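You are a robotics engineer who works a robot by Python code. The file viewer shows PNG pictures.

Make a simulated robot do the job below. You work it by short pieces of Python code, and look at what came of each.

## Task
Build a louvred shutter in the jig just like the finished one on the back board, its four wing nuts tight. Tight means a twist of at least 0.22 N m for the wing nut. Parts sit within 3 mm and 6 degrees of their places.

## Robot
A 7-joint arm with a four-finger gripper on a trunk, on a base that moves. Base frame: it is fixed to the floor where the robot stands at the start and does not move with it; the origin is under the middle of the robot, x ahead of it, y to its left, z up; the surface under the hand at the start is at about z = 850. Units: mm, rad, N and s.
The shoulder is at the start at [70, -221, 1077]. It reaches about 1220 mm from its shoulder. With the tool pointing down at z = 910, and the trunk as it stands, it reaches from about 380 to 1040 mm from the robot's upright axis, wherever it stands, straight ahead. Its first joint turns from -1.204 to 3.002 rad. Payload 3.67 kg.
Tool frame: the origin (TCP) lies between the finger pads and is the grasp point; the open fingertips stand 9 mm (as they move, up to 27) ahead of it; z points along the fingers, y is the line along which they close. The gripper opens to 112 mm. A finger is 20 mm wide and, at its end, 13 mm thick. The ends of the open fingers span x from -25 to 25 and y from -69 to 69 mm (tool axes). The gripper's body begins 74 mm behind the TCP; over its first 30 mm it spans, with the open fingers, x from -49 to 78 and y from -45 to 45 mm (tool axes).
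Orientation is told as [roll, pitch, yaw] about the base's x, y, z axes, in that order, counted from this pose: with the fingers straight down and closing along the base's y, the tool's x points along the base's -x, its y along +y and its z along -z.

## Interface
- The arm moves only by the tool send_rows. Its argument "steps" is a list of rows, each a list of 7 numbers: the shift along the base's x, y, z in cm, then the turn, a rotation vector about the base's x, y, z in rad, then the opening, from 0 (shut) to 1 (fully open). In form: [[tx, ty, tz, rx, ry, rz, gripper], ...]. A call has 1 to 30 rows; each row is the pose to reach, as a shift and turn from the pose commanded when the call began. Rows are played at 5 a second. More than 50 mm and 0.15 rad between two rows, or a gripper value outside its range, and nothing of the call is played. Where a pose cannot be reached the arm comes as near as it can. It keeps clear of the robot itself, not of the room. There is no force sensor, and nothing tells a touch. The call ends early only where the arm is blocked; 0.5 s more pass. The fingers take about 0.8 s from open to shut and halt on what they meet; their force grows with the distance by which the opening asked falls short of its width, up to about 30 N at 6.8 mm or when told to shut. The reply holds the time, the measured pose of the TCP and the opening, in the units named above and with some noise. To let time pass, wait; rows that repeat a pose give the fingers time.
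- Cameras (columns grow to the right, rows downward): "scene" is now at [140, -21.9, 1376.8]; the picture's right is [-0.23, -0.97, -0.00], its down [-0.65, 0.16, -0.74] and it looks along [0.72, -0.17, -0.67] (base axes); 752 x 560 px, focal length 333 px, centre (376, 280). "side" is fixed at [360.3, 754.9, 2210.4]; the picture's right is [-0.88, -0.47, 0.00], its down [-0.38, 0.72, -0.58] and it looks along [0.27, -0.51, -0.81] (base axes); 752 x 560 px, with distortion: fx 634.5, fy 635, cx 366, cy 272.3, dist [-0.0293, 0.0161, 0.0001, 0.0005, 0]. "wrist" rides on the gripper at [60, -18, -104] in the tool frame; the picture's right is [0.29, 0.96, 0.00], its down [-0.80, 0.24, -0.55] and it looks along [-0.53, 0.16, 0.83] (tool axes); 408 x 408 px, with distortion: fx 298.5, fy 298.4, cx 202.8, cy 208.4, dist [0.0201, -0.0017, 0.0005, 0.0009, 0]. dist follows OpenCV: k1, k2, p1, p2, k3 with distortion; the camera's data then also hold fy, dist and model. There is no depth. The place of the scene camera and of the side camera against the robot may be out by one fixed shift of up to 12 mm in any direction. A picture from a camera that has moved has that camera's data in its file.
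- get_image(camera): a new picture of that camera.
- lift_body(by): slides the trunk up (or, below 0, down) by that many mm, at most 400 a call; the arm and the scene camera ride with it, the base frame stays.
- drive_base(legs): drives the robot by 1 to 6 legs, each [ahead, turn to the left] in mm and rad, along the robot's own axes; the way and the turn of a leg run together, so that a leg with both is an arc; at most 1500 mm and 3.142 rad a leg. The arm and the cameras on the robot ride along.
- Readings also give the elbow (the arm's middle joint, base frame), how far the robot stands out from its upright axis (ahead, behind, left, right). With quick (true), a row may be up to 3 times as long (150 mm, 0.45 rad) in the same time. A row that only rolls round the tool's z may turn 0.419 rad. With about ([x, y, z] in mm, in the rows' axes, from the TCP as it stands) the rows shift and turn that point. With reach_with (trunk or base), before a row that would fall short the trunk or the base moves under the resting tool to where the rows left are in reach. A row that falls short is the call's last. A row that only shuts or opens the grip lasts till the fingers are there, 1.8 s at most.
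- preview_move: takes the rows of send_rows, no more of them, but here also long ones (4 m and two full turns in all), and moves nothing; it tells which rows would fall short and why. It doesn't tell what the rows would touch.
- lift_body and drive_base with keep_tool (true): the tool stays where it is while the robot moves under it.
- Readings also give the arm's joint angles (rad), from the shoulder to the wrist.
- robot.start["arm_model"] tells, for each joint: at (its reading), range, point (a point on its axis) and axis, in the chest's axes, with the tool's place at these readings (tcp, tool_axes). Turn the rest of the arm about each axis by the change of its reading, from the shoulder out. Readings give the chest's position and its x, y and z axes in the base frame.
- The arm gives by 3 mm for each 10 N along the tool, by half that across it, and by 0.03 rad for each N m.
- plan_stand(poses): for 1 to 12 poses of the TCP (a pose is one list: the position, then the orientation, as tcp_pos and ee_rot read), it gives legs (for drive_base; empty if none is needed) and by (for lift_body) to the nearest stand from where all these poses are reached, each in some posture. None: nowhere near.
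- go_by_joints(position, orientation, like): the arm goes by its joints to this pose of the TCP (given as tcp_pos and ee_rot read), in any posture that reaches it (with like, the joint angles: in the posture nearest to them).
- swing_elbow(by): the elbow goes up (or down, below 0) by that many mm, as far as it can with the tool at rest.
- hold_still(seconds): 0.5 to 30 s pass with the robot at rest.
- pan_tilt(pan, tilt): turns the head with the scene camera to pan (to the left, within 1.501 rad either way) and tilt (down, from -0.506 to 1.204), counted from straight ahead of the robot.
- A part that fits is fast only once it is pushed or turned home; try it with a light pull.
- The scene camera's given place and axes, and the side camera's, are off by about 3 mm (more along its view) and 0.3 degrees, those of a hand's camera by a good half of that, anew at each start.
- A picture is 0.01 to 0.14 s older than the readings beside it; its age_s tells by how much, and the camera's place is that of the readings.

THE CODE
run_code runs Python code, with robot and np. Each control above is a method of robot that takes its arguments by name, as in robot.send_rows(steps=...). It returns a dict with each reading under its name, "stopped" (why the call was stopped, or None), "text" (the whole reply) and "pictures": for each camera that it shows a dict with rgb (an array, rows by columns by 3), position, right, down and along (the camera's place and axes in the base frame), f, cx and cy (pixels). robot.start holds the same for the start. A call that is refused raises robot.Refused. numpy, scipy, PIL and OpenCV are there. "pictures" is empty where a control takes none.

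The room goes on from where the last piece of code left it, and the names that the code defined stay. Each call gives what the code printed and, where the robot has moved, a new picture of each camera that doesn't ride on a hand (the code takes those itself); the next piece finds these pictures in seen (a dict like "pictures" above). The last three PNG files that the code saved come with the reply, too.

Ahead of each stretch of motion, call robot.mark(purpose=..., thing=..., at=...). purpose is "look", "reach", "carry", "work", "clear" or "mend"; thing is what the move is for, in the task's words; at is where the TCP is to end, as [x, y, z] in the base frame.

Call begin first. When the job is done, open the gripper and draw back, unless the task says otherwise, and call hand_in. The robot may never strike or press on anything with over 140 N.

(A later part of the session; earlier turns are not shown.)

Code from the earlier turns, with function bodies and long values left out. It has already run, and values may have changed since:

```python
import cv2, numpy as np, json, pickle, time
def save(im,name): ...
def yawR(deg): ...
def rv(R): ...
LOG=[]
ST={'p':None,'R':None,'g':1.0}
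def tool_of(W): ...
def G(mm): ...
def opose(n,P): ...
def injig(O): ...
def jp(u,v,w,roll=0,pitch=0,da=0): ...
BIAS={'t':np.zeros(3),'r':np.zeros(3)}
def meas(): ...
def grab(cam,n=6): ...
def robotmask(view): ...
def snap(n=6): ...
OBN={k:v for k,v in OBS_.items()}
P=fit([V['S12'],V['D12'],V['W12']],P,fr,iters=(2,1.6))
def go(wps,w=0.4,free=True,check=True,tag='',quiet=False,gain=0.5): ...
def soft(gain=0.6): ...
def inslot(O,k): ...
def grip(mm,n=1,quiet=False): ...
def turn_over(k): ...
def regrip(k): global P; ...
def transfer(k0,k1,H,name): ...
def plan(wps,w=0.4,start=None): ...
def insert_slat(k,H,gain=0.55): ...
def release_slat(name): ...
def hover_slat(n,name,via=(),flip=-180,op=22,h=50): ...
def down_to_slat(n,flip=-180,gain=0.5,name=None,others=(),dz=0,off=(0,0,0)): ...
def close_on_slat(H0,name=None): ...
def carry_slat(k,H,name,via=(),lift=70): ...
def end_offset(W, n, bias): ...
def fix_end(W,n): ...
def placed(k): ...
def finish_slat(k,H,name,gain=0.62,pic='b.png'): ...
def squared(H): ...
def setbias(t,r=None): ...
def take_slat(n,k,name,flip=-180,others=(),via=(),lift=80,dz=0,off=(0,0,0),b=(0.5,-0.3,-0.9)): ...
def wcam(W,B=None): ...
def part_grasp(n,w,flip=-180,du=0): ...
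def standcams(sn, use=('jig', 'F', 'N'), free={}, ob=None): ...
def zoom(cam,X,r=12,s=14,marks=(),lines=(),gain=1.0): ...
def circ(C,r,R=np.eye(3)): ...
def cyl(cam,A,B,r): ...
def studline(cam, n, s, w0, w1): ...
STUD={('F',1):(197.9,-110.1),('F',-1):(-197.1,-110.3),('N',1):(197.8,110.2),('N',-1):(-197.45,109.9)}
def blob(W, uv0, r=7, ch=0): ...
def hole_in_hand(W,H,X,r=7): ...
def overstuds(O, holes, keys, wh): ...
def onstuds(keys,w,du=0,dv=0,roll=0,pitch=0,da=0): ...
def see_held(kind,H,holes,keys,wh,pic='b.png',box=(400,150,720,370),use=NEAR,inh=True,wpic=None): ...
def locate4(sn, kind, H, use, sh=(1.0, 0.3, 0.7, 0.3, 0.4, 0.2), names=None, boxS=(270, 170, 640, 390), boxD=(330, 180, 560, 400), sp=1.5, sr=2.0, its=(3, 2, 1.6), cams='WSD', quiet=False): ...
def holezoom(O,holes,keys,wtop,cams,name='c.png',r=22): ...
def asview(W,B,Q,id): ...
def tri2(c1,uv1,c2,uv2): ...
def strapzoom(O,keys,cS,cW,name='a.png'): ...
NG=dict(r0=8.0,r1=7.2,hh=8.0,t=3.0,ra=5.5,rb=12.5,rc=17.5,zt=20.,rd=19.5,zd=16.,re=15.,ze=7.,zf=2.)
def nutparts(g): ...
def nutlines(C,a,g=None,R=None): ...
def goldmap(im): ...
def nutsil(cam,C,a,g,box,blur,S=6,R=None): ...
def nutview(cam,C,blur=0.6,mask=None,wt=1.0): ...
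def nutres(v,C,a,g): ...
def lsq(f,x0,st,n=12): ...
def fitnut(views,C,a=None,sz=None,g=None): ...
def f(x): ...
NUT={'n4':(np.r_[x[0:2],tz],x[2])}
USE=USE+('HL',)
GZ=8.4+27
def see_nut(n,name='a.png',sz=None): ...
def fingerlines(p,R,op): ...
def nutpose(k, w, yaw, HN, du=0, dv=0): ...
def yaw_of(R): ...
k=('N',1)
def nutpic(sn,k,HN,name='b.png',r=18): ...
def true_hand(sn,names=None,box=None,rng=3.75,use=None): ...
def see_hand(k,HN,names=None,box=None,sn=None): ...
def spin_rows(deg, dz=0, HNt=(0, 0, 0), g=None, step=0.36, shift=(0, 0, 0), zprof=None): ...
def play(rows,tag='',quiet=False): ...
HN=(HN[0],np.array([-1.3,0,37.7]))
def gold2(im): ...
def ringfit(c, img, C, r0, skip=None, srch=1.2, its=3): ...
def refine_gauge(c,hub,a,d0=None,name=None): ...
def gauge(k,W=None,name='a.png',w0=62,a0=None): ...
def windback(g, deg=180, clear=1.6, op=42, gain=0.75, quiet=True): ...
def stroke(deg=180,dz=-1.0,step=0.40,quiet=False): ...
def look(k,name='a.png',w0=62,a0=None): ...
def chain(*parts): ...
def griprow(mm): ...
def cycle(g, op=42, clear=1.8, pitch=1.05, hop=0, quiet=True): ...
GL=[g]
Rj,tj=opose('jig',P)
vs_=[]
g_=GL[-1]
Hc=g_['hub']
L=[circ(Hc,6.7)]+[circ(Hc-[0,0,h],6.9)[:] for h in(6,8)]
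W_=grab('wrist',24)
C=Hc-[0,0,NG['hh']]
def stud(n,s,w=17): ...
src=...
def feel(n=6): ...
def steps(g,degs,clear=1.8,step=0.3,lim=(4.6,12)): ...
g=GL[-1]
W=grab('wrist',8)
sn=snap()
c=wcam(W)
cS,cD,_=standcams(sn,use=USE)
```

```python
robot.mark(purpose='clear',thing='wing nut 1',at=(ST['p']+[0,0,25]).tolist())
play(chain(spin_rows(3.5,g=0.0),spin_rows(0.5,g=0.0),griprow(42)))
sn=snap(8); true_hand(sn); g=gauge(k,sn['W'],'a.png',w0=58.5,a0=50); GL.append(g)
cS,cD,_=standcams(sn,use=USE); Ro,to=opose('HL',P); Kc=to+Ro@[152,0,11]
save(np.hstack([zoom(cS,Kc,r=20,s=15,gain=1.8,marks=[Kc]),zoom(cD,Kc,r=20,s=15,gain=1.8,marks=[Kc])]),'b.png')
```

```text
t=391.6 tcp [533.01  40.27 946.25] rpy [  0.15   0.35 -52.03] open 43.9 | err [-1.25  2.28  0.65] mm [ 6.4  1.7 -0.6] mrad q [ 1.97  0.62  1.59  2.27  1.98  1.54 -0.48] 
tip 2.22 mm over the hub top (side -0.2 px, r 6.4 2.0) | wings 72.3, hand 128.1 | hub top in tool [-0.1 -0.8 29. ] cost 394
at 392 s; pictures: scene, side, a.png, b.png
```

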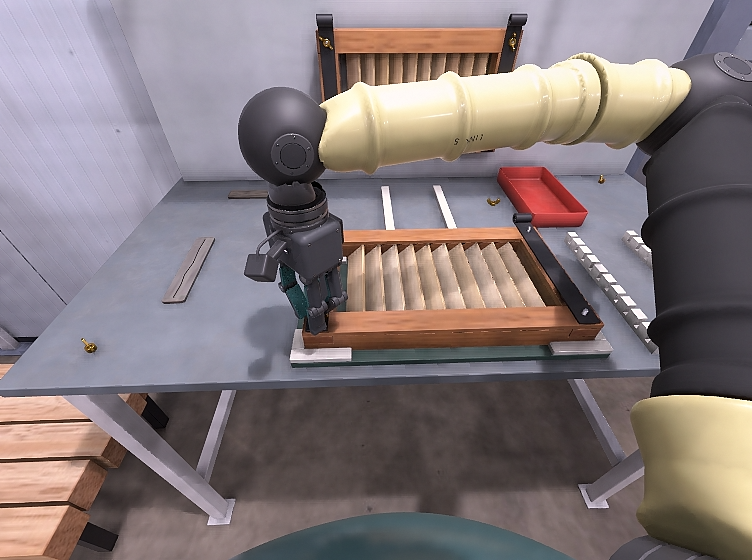

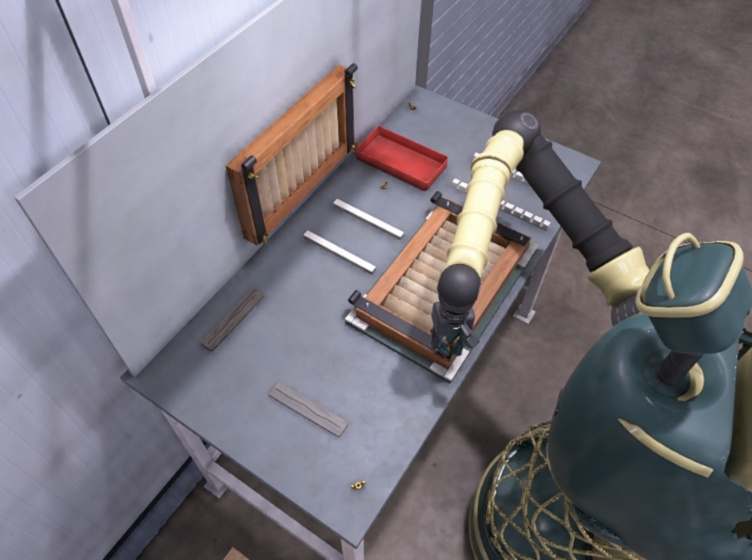

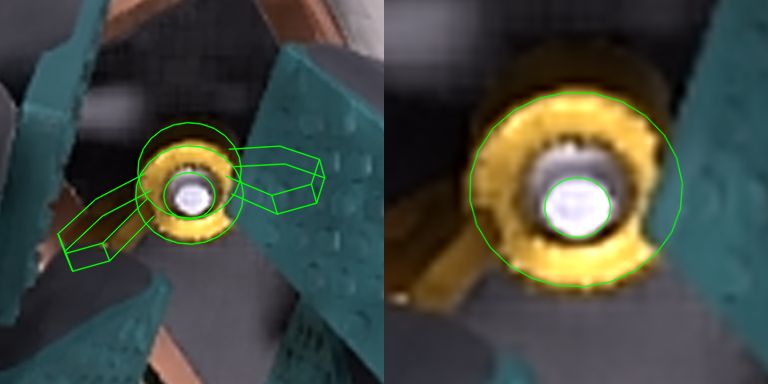

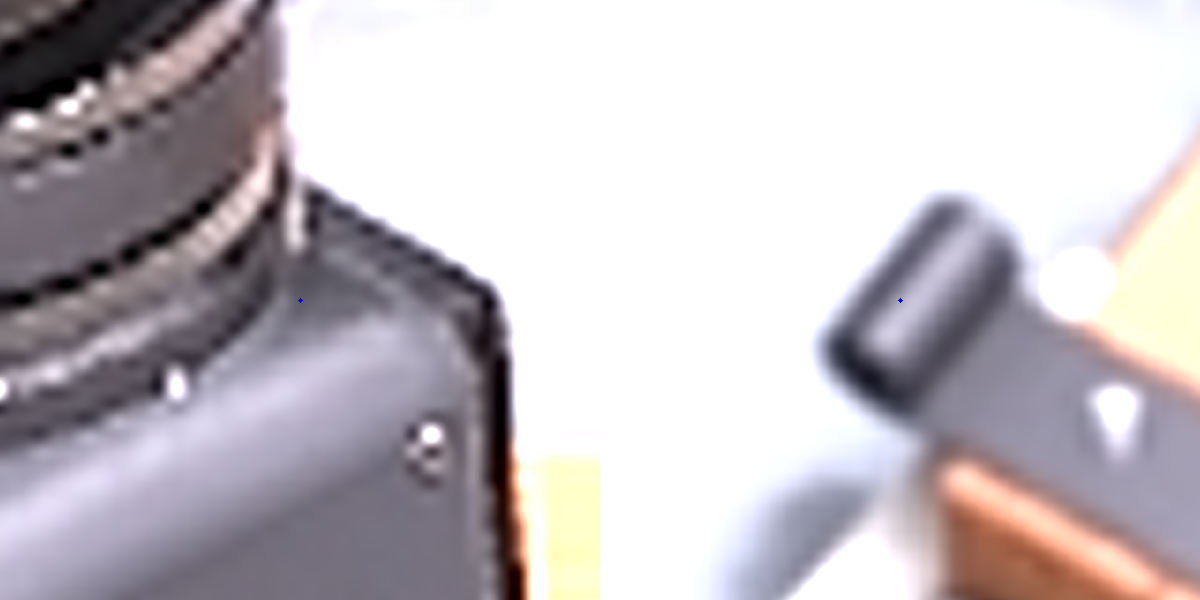

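```python
import inspect,os
print(os.listdir('.'))
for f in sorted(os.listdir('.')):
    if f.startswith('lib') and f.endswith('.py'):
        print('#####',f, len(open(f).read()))
W=robot.get_image(camera='wrist')
print(W['text'])
from PIL import Image
im=W['pictures']['wrist']['rgb']
Image.fromarray(im).resize((1020,1020),Image.BICUBIC).save('w0.png')
```

```text
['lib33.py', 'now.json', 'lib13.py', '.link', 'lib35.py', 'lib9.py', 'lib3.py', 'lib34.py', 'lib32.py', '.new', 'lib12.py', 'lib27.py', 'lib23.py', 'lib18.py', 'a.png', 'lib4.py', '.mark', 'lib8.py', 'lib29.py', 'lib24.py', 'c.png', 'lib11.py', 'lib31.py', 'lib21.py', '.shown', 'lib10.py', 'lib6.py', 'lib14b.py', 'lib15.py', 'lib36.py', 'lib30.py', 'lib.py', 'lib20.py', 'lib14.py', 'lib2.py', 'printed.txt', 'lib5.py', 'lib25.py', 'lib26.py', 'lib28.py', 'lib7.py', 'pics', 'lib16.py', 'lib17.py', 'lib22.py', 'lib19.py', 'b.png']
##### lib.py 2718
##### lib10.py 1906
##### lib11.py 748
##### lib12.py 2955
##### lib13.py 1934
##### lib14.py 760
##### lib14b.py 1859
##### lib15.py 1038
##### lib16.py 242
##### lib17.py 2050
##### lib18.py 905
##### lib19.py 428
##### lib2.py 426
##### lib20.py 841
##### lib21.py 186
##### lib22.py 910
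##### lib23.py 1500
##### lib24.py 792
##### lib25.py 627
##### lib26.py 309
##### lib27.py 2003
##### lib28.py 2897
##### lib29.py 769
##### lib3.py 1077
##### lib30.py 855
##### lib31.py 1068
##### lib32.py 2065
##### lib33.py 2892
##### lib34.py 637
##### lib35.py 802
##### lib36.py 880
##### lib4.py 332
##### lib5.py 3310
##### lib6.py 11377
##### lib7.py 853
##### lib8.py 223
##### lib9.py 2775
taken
at 392 s; pictures: w0.png
```

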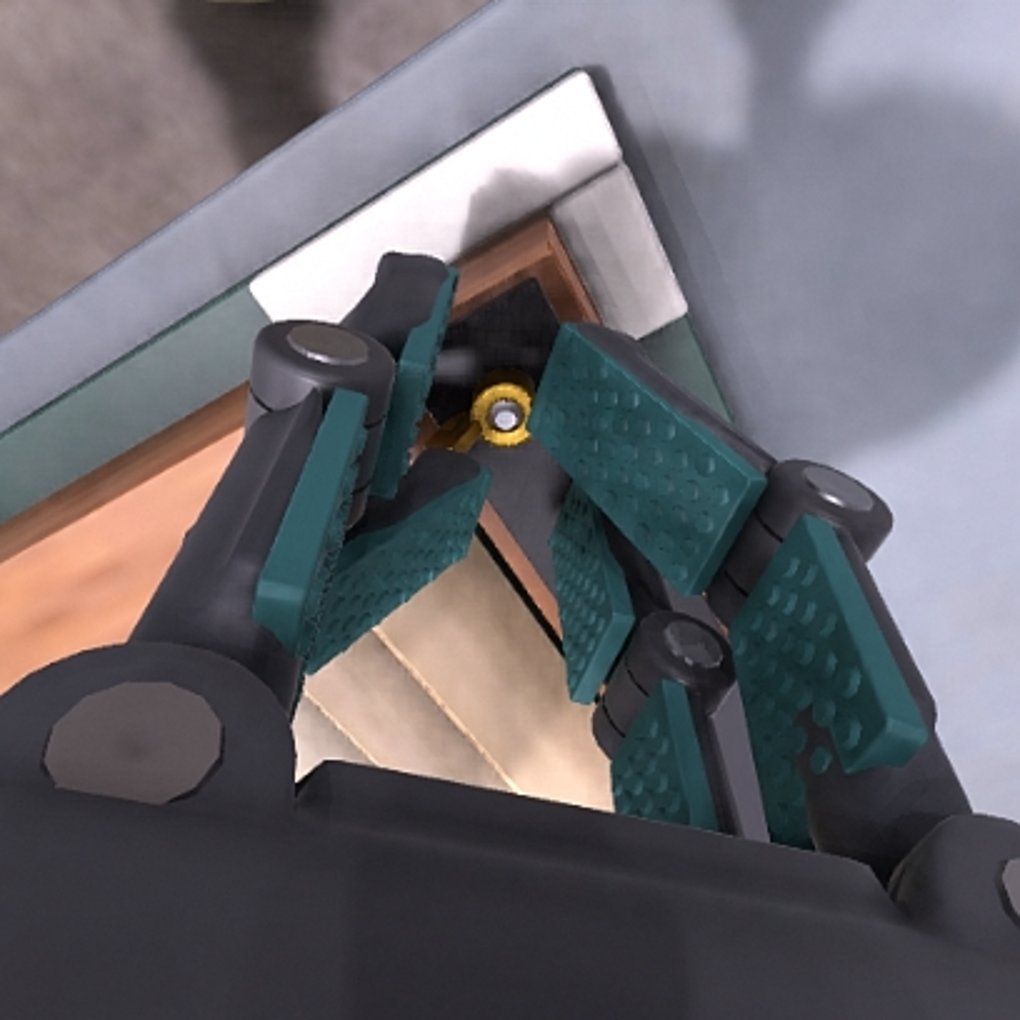

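```python
for t,r in LOG[-16:]:
    print(t, round(r['time_s'],1), np.round(r['tcp_pos'],1), np.round(np.degrees(r['ee_rot']),1), r['opening'], np.round(r['joint angles'][6],3))
print(ST['g']*112, ST['p'], yaw_of(ST['R']), BIAS)
sn=snap(8)
print(sn.keys())
cs=standcams(sn,USE)
T=stud('N',1,56.3)
print(type(cs), len(cs))
save(np.hstack([zoom(c,T+[0,0,20],r=r_,s=s_,gain=1.2) for c,r_,s_ in zip(cs,(60,45),(6,8))]),'a.png')
```

```text
348.1 [531.3  38.  946.5] [   0.2    0.3 -176. ] 3.2 1.562
grip 348.8 [529.6  36.7 944.6] [   0.2    0.2 -176. ] 42.0 1.567
 351.0 [530.2  37.2 946.9] [0.2 0.1 4.4] 42.0 -1.426
grip 351.5 [529.4  37.3 946.1] [0.2 0.1 4.4] 3.2 -1.428
 353.7 [533.5  36.7 947.6] [  -0.1    0.4 -175.7] 3.2 1.56
grip 354.3 [531.   37.4 945.4] [  -0.2   -0.2 -176. ] 42.0 1.56
 356.5 [532.2  39.1 947.2] [0.1 0.3 4.4] 42.0 -1.433
 361.6 [531.8  37.9 946.8] [0.2 0.1 4.4] 42.0 -1.429
 366.9 [532.1  38.3 947.2] [0.1 0.1 4.4] 42.0 -1.429
 372.1 [532.8  38.5 945.6] [0.1 0.2 4.6] 42.0 -1.433
 377.4 [533.1  38.3 942.2] [0.1 0.2 4.5] 42.0 -1.429
 382.7 [534.1  39.1 943.3] [0.3 0.3 4.2] 42.0 -1.428
 387.8 [534.2  37.5 941.6] [0.2 0.2 4.4] 41.5 -1.428
grip 388.6 [533.2  34.2 942.1] [-0.2  0.3  4.6] 21.1 -1.435
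 390.1 [532.9  37.8 942.2] [ -0.1   0.1 -53. ] 0.2 -0.461
 391.6 [533.1  37.6 944.9] [  0.    0.3 -52. ] 43.9 -0.483
42.0 [534.26  37.99 945.6 ] -51.99999999999999 {'t': array([ 0.76,  0.26, -0.88]), 'r': array([-0., -0.,  0.])}
dict_keys(['W', 'S', 'D', 'pS', 'pD', 'r'])
<class 'tuple'> 3
at 392 s; pictures: a.png
```

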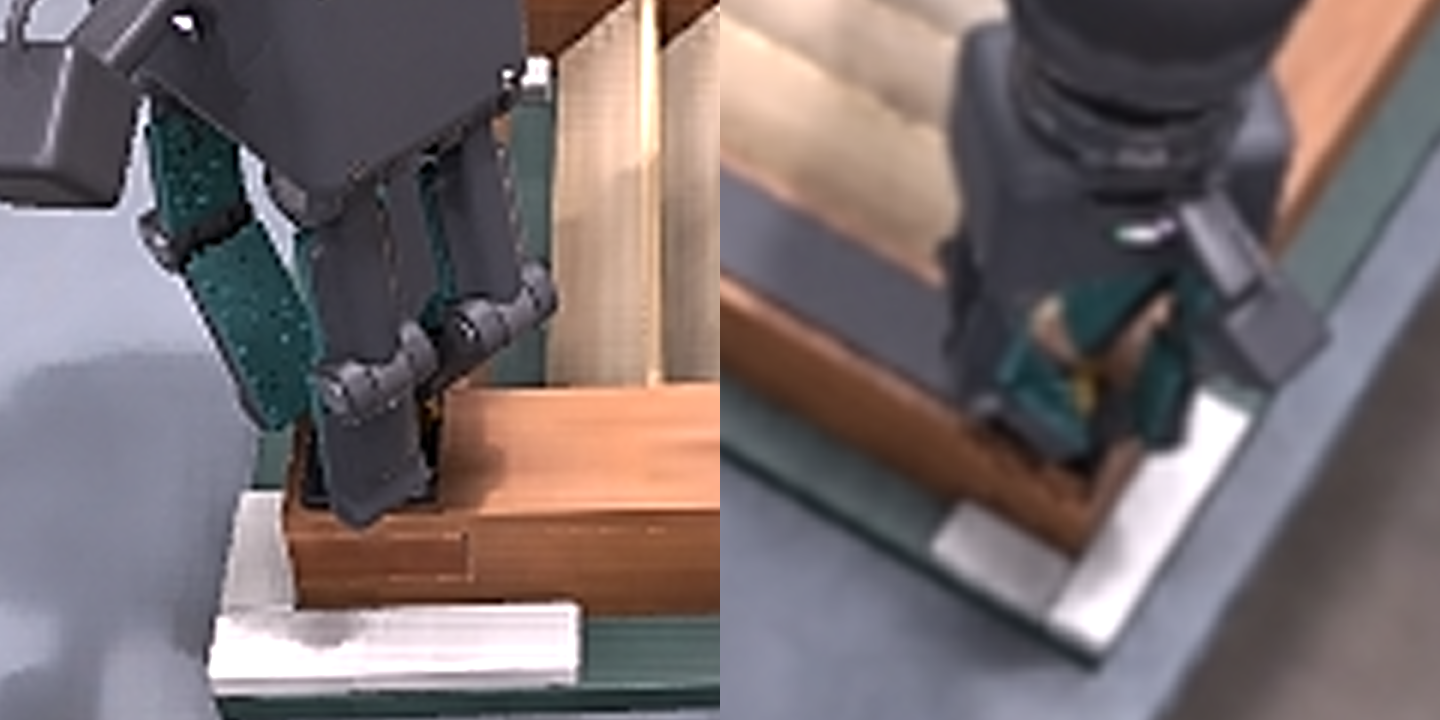

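```python
robot.mark(purpose='clear',thing='wing nut',at=[534,38,953])
play(spin_rows(26,shift=(0,0,0),dz=7.0,g=G(42),step=0.13))
W=grab('wrist',4)
save(cv2.resize(W['rgb'],(1020,1020),interpolation=cv2.INTER_CUBIC),'a.png')
```

```text
t=393.2 tcp [532.42  39.47 950.29] rpy [  0.39   0.14 -25.72] open 42.0 | err [-1.85  1.48 -2.31] mm [ 7.1 -0.7  4.8] mrad q [ 1.92  0.62  1.65  2.27  1.97  1.59 -0.92]
at 393 s; pictures: scene, side, a.png
```

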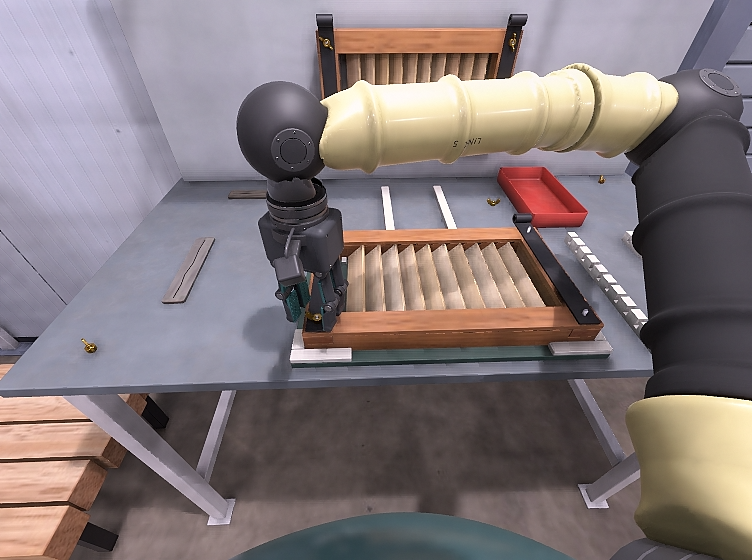

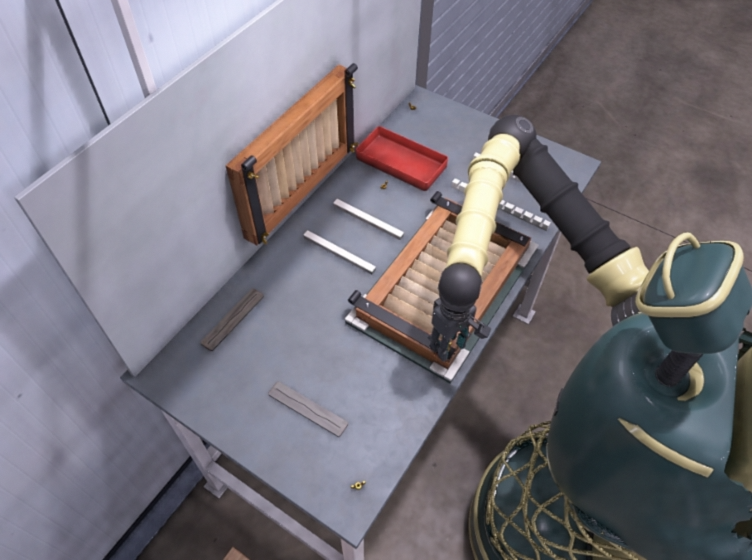

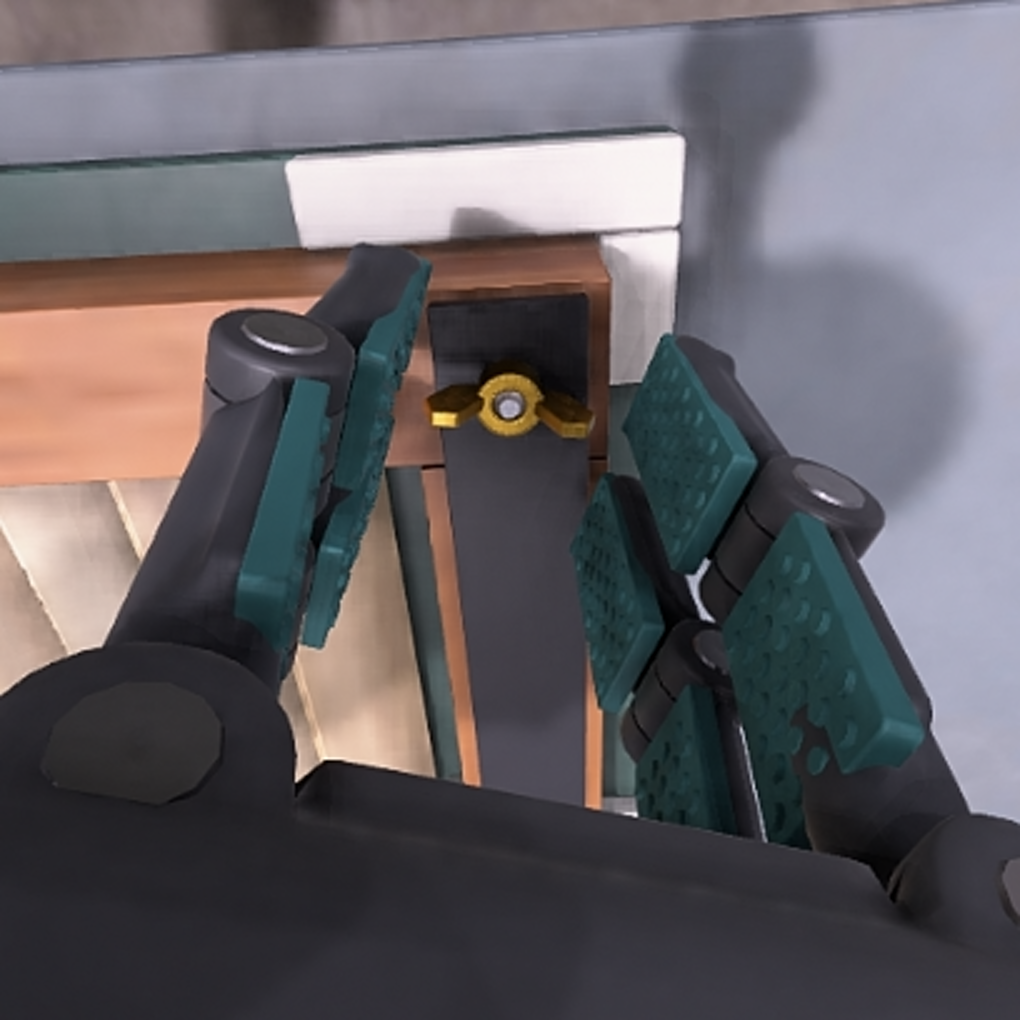

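```python
g=look(k,'a.png',w0=59,a0=75)
N1=dict(d=g['d'],a=g['a'])
print(NUT, GZ, HN, P['tz'])
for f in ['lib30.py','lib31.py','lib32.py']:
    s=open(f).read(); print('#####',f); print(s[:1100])
import glob
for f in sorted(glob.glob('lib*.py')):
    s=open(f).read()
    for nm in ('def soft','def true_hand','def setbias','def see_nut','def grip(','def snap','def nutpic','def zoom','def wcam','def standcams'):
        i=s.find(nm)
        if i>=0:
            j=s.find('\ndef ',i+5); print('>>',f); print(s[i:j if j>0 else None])
```

```text
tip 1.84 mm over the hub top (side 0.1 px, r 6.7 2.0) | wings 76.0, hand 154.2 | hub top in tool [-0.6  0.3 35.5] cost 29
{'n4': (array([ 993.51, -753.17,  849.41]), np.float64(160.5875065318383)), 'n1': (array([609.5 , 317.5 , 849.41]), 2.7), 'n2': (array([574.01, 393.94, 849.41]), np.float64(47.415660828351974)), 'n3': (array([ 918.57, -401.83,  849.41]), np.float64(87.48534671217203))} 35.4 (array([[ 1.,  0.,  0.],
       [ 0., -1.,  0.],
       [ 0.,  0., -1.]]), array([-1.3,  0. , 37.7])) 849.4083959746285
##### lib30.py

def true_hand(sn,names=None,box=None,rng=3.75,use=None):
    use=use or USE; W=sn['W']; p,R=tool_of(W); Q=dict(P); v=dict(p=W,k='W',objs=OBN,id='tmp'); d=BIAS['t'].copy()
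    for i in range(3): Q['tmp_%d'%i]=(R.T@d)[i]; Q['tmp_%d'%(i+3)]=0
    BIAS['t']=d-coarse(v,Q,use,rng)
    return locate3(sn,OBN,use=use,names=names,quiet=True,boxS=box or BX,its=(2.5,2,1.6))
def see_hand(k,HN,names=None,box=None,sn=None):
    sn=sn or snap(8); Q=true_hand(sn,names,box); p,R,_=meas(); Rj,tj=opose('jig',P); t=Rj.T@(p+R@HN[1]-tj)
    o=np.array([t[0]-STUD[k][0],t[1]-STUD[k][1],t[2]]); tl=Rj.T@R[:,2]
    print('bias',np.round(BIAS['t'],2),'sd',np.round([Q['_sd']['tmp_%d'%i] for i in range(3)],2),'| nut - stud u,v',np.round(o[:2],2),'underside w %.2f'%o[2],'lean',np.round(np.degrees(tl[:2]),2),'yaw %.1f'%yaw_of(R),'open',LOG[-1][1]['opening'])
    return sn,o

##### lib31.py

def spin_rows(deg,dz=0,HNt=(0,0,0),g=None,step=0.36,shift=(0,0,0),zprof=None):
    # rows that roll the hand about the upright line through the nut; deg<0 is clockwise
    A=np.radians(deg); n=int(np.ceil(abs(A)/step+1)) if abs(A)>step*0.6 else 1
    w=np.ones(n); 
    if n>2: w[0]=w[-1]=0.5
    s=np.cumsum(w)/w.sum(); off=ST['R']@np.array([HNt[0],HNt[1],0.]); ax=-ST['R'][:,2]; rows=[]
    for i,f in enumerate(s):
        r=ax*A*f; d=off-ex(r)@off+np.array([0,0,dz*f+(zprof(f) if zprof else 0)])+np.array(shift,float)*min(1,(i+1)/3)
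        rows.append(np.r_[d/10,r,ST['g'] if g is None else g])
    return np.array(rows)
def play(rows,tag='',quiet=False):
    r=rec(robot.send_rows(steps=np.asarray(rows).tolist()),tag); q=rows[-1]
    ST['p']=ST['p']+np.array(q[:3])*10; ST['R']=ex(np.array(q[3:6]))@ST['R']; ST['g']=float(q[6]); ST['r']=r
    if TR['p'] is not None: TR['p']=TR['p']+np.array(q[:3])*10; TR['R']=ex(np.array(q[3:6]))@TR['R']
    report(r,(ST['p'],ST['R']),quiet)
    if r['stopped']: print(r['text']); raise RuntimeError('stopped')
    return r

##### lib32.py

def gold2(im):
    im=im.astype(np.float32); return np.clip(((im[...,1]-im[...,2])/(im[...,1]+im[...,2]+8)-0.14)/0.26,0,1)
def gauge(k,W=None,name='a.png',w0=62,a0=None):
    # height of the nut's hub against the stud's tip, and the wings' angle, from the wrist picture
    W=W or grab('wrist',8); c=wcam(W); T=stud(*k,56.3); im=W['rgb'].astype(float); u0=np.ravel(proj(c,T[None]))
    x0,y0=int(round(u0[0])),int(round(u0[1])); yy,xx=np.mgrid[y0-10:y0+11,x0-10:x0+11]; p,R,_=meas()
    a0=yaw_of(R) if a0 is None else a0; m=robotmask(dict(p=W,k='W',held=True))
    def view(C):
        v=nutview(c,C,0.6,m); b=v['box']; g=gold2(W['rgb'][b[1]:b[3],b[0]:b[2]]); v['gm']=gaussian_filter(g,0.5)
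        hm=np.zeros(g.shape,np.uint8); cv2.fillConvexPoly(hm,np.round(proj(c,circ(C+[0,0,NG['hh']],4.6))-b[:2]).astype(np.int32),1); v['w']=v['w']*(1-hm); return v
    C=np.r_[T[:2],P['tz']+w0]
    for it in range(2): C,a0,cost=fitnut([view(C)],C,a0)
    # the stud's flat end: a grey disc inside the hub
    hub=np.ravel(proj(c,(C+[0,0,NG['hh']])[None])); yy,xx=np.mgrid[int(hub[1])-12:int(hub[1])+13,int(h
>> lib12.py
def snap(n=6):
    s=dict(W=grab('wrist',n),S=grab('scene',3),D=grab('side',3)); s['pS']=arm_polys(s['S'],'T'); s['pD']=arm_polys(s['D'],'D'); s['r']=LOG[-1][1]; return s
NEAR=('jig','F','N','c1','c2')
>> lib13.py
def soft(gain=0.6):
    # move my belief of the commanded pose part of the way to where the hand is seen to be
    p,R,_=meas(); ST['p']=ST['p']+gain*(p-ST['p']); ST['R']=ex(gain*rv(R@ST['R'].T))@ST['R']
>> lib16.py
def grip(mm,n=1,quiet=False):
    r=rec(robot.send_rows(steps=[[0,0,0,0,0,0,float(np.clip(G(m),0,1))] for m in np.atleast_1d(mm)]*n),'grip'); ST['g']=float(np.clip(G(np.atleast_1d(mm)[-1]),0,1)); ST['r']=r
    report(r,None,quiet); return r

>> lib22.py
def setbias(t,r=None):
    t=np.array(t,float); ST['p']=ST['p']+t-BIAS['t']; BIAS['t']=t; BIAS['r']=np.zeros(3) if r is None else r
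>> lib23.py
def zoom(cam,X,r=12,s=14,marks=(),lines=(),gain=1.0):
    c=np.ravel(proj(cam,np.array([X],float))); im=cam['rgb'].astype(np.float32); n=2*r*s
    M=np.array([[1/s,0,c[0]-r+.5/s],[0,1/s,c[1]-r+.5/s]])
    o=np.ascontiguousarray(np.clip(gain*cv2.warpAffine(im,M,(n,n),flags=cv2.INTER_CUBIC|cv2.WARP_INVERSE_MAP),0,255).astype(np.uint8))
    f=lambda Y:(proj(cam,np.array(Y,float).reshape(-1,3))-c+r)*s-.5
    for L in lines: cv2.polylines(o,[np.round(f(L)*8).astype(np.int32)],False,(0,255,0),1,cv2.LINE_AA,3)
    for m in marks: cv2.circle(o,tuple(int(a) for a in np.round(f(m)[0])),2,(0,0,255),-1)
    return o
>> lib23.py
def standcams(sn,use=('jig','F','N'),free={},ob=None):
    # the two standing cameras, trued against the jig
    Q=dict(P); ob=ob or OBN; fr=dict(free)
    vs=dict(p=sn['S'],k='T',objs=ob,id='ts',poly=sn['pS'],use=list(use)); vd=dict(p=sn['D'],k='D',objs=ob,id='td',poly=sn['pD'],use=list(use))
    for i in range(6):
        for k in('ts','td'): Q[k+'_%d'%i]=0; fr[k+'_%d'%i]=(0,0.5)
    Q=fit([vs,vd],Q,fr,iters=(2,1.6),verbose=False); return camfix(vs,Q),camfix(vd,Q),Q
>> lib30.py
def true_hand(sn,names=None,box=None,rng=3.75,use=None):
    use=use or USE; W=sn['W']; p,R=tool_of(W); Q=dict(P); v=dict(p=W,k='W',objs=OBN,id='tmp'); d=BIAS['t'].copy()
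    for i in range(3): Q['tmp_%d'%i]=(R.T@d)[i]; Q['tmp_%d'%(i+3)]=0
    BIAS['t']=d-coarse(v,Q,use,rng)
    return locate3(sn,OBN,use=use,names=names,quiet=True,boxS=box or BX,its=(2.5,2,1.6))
at 393 s; pictures: a.png
```

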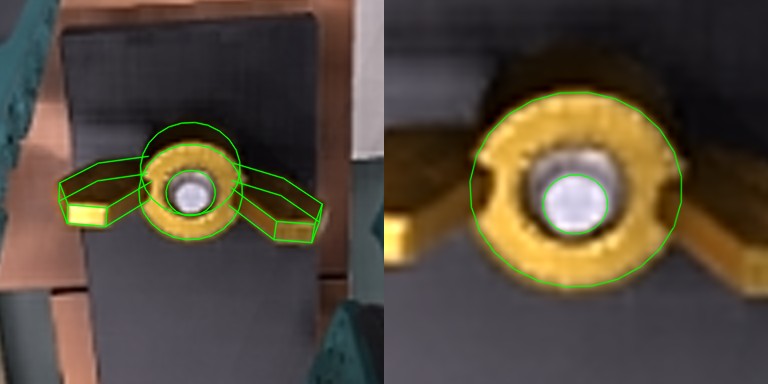

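```python
gN1=g
bias_now=BIAS['t'].copy()
Qp=true_hand(sn); c_old=wcam(sn['W'])
print(BIAS)
C=g['hub']-[0,0,NG['hh']]
o=[zoom(c_old,g['hub'],r=48,s=5,gain=1.6,lines=L) for L in ([],nutlines(C,76),nutlines(C,64))]
save(np.hstack(o),'a.png')
true_hand(g['sn']); print(BIAS)
import inspect
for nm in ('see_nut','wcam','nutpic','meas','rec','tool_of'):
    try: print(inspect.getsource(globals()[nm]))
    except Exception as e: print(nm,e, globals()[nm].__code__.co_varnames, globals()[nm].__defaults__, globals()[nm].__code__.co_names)
```

```text
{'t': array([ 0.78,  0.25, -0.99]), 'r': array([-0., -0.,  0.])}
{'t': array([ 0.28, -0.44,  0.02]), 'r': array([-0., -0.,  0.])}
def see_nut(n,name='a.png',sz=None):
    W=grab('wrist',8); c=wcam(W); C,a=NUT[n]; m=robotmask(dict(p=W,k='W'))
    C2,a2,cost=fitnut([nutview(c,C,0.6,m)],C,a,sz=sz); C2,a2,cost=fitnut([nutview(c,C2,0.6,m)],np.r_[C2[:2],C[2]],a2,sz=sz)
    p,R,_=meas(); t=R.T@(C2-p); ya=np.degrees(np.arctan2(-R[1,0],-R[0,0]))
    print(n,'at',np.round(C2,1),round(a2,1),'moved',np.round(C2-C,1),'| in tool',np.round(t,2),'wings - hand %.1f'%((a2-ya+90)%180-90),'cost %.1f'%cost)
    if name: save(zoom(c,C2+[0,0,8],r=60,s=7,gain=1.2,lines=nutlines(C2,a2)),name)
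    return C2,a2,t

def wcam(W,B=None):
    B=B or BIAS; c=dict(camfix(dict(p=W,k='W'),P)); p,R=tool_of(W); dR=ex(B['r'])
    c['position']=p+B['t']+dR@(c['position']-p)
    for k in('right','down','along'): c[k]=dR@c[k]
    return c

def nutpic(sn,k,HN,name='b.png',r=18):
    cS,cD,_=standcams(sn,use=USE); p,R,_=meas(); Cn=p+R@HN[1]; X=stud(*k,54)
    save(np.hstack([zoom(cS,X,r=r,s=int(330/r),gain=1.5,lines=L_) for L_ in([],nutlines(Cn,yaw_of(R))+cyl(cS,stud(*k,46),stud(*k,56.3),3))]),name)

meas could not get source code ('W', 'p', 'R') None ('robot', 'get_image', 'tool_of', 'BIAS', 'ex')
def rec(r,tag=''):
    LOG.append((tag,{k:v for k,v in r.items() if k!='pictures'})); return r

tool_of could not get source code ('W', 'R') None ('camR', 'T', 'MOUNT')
at 393 s; pictures: a.png
```

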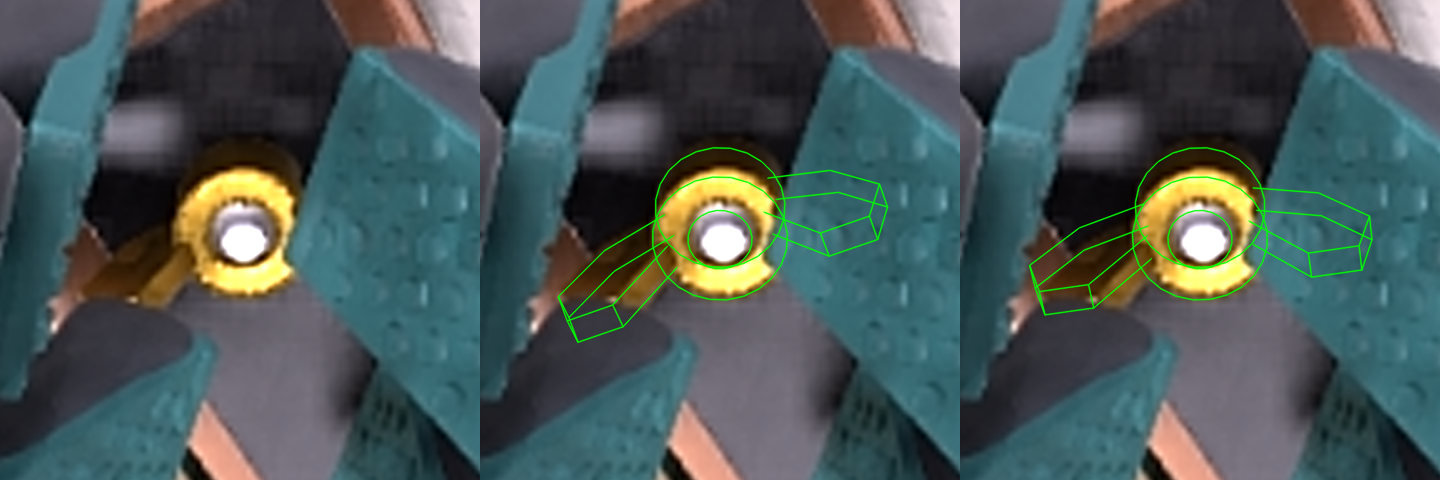

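```python
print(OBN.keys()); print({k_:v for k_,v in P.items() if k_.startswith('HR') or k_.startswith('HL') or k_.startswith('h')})
s=open('lib6.py').read(); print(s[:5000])
sn=g['sn']; cS,cD,_=standcams(sn,use=USE)
rowsim=[]
for kk in (('F',-1),('F',1)):
    X=jp(STUD[kk][0],STUD[kk][1]-25,65)[1]
    rowsim.append(np.hstack([zoom(cS,X,r=25,s=12,gain=1.6),zoom(cD,X,r=25,s=12,gain=1.6)]))
save(np.vstack(rowsim),'a.png')
```

```text
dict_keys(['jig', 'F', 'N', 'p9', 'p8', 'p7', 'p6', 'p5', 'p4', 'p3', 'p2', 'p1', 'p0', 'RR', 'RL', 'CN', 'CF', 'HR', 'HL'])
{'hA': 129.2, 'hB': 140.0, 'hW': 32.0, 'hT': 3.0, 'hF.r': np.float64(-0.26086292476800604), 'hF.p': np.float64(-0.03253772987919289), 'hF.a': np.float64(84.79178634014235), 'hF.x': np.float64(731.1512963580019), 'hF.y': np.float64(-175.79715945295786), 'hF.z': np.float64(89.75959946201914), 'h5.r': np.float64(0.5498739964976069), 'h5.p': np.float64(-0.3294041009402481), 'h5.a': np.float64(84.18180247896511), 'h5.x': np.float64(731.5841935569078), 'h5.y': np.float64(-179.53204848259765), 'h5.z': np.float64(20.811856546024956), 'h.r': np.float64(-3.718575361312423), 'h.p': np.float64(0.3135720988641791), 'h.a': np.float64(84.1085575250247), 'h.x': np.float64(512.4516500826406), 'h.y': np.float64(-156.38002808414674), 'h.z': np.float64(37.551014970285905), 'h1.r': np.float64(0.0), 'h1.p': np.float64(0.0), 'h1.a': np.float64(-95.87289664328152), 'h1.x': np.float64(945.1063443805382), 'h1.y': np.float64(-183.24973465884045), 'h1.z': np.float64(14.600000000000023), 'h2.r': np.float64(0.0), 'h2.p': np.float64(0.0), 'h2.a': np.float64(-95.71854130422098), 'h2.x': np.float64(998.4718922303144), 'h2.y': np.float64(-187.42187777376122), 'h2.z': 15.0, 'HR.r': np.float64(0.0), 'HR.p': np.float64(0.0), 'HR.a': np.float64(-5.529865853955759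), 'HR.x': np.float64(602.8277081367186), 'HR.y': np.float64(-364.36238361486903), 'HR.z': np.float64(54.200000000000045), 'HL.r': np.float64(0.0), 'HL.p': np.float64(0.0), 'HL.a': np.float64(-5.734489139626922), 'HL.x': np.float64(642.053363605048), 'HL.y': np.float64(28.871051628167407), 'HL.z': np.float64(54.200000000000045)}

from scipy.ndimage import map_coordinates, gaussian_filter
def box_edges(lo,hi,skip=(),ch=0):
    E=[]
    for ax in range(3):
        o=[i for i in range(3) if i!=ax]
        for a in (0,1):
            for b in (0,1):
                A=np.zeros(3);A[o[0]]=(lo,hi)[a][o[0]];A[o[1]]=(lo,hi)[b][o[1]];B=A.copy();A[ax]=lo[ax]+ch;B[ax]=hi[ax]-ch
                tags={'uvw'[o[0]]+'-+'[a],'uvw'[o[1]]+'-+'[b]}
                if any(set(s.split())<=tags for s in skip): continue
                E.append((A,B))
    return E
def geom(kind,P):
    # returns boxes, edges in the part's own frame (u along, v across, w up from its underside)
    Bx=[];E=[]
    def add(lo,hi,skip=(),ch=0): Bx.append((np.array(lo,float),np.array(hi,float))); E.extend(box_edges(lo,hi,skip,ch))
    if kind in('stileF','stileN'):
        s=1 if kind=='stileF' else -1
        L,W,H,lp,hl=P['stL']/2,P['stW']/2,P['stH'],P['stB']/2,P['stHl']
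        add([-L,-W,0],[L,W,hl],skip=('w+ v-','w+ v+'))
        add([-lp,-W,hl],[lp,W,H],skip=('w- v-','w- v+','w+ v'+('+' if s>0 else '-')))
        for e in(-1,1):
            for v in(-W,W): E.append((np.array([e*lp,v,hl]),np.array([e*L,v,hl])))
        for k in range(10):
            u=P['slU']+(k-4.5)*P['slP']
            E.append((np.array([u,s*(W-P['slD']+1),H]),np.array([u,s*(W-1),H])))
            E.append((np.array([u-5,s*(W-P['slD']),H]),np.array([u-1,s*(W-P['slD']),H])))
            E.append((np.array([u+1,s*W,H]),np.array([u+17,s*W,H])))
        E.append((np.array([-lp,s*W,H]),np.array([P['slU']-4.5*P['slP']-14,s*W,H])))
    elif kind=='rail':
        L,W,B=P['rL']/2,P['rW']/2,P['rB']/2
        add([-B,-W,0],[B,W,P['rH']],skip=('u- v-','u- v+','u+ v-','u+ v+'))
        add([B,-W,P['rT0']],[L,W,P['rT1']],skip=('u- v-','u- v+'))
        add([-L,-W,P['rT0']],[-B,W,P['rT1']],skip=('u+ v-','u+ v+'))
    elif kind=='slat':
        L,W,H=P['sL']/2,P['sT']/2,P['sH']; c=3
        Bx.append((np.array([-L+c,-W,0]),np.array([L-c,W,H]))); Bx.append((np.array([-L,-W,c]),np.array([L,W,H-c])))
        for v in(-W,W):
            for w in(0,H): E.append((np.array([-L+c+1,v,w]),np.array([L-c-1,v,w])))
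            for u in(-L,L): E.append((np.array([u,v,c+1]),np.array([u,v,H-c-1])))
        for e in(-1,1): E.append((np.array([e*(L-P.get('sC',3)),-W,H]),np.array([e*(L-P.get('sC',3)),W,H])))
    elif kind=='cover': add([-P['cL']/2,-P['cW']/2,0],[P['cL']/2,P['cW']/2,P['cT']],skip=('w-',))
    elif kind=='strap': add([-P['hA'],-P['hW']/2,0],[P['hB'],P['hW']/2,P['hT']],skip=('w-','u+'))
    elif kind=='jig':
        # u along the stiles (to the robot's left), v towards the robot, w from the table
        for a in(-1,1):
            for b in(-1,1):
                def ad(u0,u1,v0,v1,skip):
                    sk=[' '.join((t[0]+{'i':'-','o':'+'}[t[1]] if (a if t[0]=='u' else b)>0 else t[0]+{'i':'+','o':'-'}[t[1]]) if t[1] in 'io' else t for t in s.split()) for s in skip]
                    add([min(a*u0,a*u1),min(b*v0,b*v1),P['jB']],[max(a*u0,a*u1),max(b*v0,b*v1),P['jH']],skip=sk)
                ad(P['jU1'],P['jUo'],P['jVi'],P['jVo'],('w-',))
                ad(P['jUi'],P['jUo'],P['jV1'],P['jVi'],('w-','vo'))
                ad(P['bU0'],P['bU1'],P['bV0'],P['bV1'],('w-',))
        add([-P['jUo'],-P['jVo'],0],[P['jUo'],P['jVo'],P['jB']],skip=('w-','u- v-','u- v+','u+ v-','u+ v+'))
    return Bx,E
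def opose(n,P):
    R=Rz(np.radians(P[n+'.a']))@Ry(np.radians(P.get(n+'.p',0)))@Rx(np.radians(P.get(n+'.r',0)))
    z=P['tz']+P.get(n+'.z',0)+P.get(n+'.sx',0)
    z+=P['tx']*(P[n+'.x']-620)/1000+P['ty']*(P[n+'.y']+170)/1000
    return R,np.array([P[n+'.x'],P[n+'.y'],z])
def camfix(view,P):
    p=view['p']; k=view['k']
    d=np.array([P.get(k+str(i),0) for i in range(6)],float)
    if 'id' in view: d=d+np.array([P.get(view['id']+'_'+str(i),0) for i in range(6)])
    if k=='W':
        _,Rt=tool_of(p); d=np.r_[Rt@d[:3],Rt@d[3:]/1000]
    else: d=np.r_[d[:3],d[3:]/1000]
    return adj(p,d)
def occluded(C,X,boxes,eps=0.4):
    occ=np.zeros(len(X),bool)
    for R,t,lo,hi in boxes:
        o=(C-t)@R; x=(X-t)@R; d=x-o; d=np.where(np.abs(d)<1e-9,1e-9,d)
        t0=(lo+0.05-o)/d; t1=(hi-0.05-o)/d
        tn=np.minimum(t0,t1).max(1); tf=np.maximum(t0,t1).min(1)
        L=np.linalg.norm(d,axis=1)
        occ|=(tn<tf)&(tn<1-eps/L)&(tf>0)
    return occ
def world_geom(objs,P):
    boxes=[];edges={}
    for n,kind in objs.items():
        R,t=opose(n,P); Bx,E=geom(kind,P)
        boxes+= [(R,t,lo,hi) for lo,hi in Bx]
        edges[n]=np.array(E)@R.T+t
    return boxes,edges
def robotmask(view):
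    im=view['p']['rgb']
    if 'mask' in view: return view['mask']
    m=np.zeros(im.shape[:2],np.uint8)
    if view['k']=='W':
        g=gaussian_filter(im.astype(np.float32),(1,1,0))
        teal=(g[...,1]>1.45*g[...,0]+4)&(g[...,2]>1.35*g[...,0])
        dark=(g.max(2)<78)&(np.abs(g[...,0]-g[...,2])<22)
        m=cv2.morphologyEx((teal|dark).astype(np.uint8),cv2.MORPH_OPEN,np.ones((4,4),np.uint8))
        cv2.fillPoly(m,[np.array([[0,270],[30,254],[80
at 393 s; pictures: a.png
```

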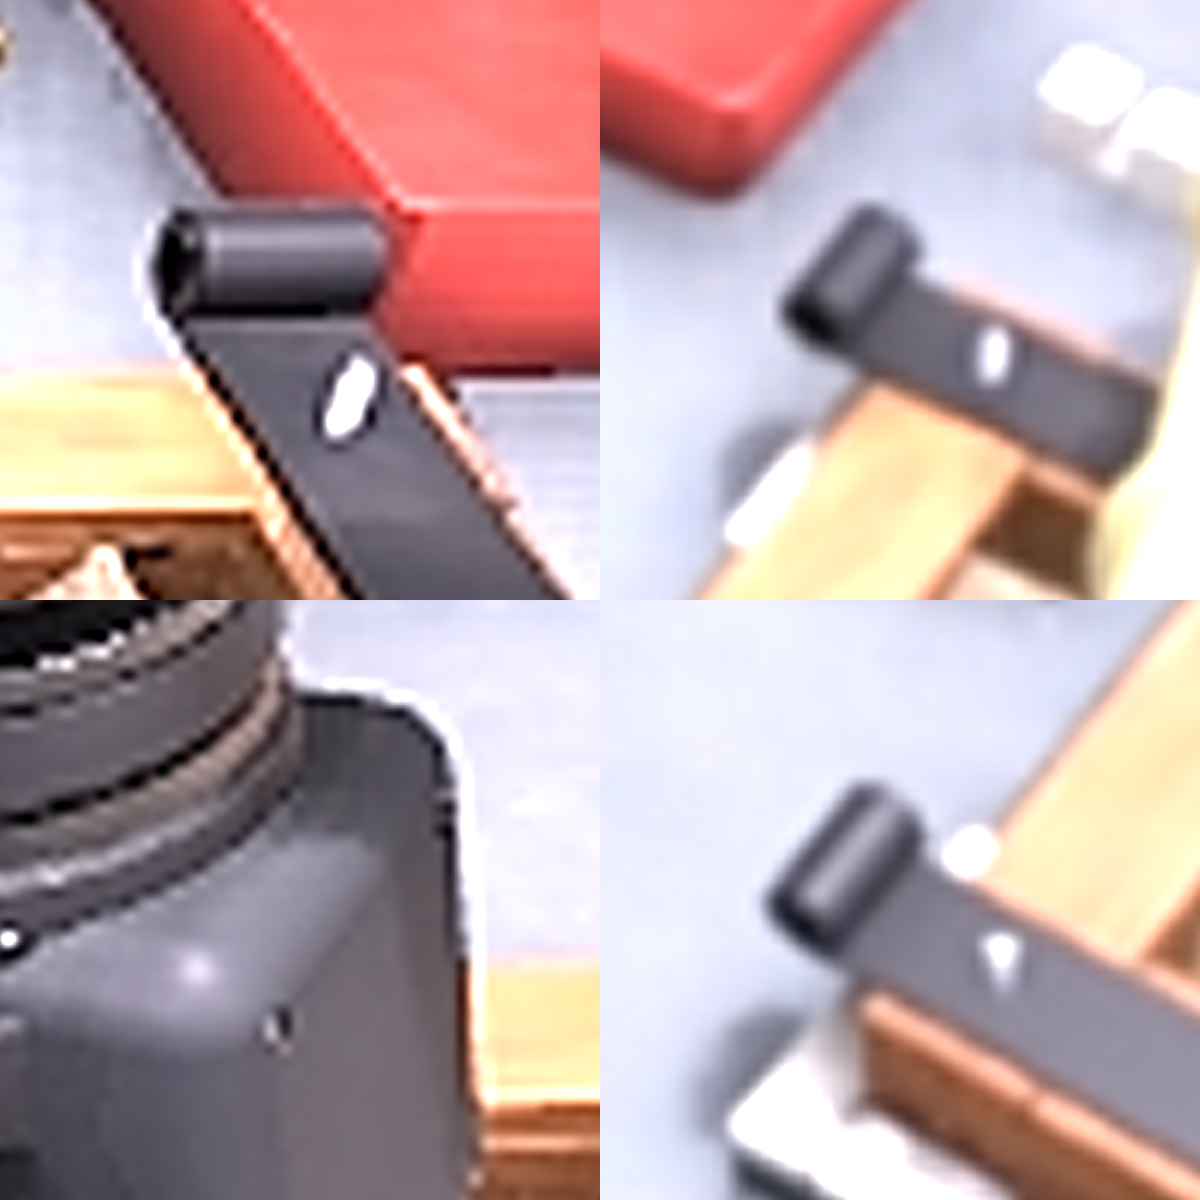

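```python
def knuckle_lines(cam,kk,dv,w,r,hl=16):
    A=jp(STUD[kk][0]-hl,STUD[kk][1]-dv,w)[1]; B=jp(STUD[kk][0]+hl,STUD[kk][1]-dv,w)[1]; Rj=opose('jig',P)[0]
    an=np.linspace(0,2*np.pi,33); ring=np.c_[0*an,r*np.cos(an),r*np.sin(an)]@Rj.T
    n=np.cross(B-A,(A+B)/2-cam['position']); n/=np.linalg.norm(n)
    return [A+ring,B+ring,np.array([A+n*r,B+n*r]),np.array([A-n*r,B-n*r])]
from scipy.optimize import minimize
def kn_sil(cam,kk,x):
    L=knuckle_lines(cam,kk,*x[:3]); return L
rowsim=[]
for x in ((39,64.2,10),(41,66,9)):
    row=[]
    for c,kk in ((cS,('F',-1)),(cD,('F',-1)),(cD,('F',1))):
        X=jp(STUD[kk][0],STUD[kk][1]-30,65)[1]
        row.append(zoom(c,X,r=18,s=14,gain=1.5,lines=knuckle_lines(c,kk,*x)+cyl(c,stud(*kk,45.5),stud(*kk,56.3),3)))
    rowsim.append(np.hstack(row))
save(np.vstack(rowsim),'a.png')
print(injig((np.eye(3),stud('F',1,56.3)))[0], stud('F',1,56.3), stud('F',-1,56.3), stud('N',-1,56.3))
```

```text
[ 197.9 -110.1   68.1] [751.55  16.82 917.51] [ 711.9  -376.19  917.51] [ 492.78 -354.32  917.51]
at 393 s; pictures: a.png
```

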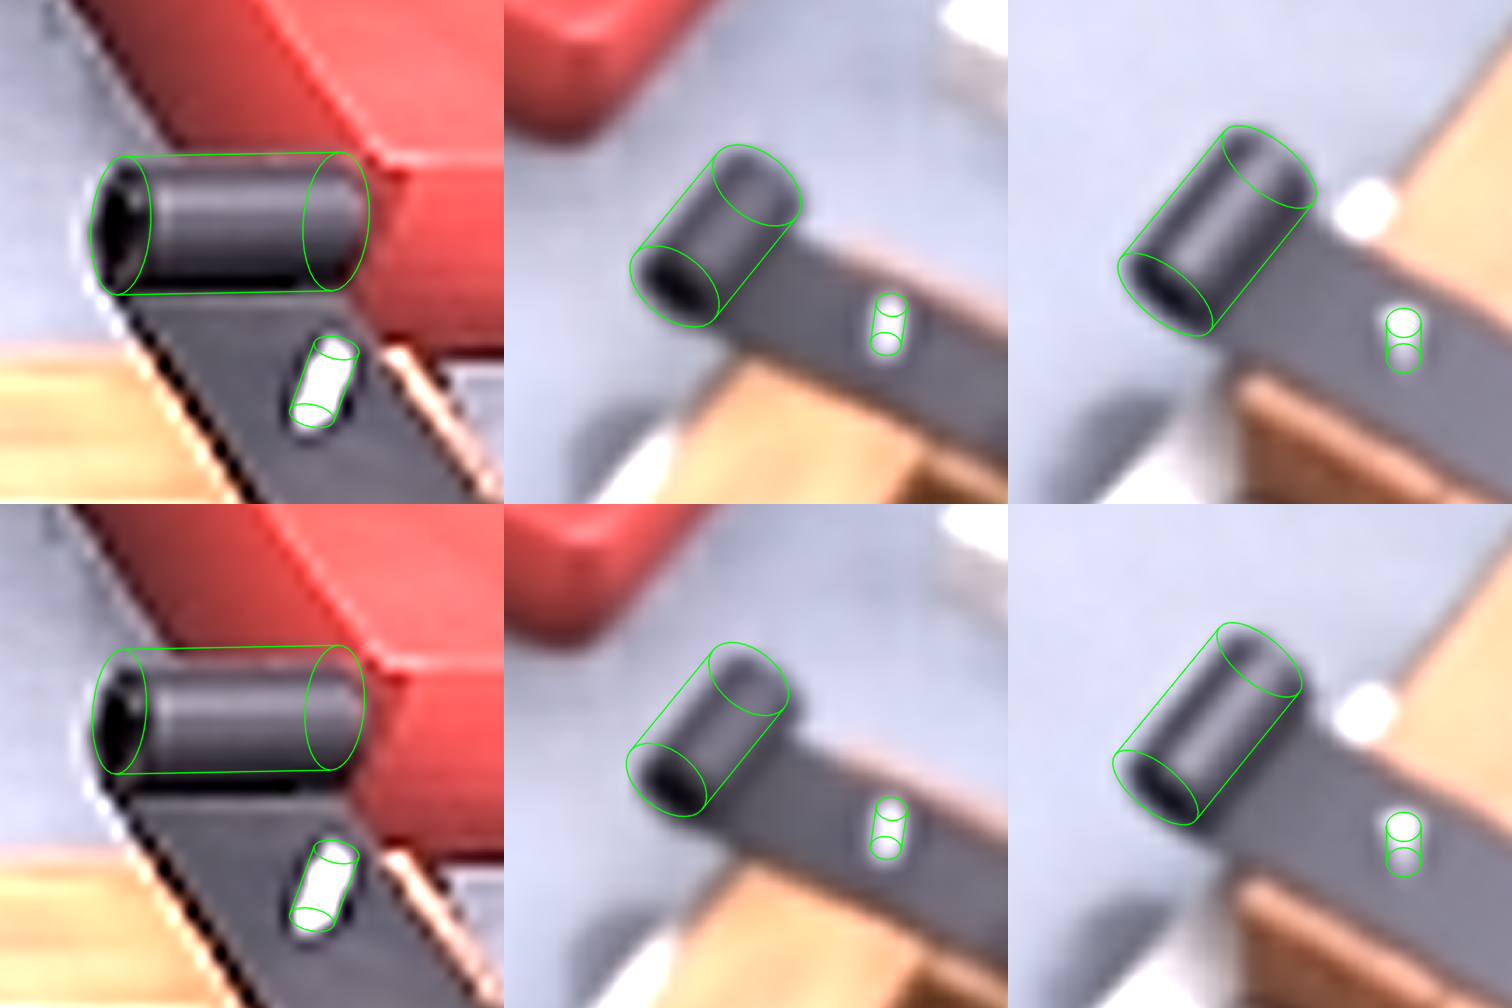

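```python
print(NG)
KN=dict(dv=38.5,w=63.5,r=9.4)
n='n2'; C,a=NUT[n]
soft(0.8)
p0=ST['p'].copy()
hov=C+[0,0,GZ+28]
robot.mark(purpose='reach',thing='wing nut',at=[float(v) for v in np.round(C+[0,0,GZ],1)])
go([(p0+[0,2,20],yawR(-24),G(42),110),(np.array([545,150,975.]),yawR(2),G(36),230),(hov+[-3,-25,22],yawR(a-3),G(25),230),(hov,yawR(a),G(25),110)],w=0.4)
C2,a2,t=see_nut(n,'a.png')
```

```text
{'r0': np.float64(6.529659114439909), 'r1': np.float64(6.529659114439909), 'hh': np.float64(7.191786964910476), 't': np.float64(2.454247338337105), 'ra': np.float64(4.956712564741461), 'rb': np.float64(10.164669891367753), 'rc': np.float64(14.784436751374384), 'zt': np.float64(15.828430760676284), 'rd': np.float64(16.27155573568519), 'zd': np.float64(9.963695289194902), 're': np.float64(11.916339261538434), 'ze': np.float64(3.0561343614944625), 'zf': np.float64(-0.45244348764946485)}
t=396.5 tcp [572.75 393.61 911.96] rpy [-0.29  0.09 47.44] open 24.7 | err [-1.27 -0.33 -0.84] mm [-4.5 -2.7  0.5] mrad q [ 1.77 -0.08  1.66  1.6   1.77  1.64 -2.17] 
   vs sum of rows [-2.79 -1.61  0.09] [-4.  -2.2 -3.5] trunk -438.0
n2 at [571.4 394.4 849.4] 47.4 moved [-2.6  0.5  0. ] | in tool [ 0.24  1.88 62.55] wings - hand -0.1 cost 24.1
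at 396 s; pictures: scene, side, a.png
```

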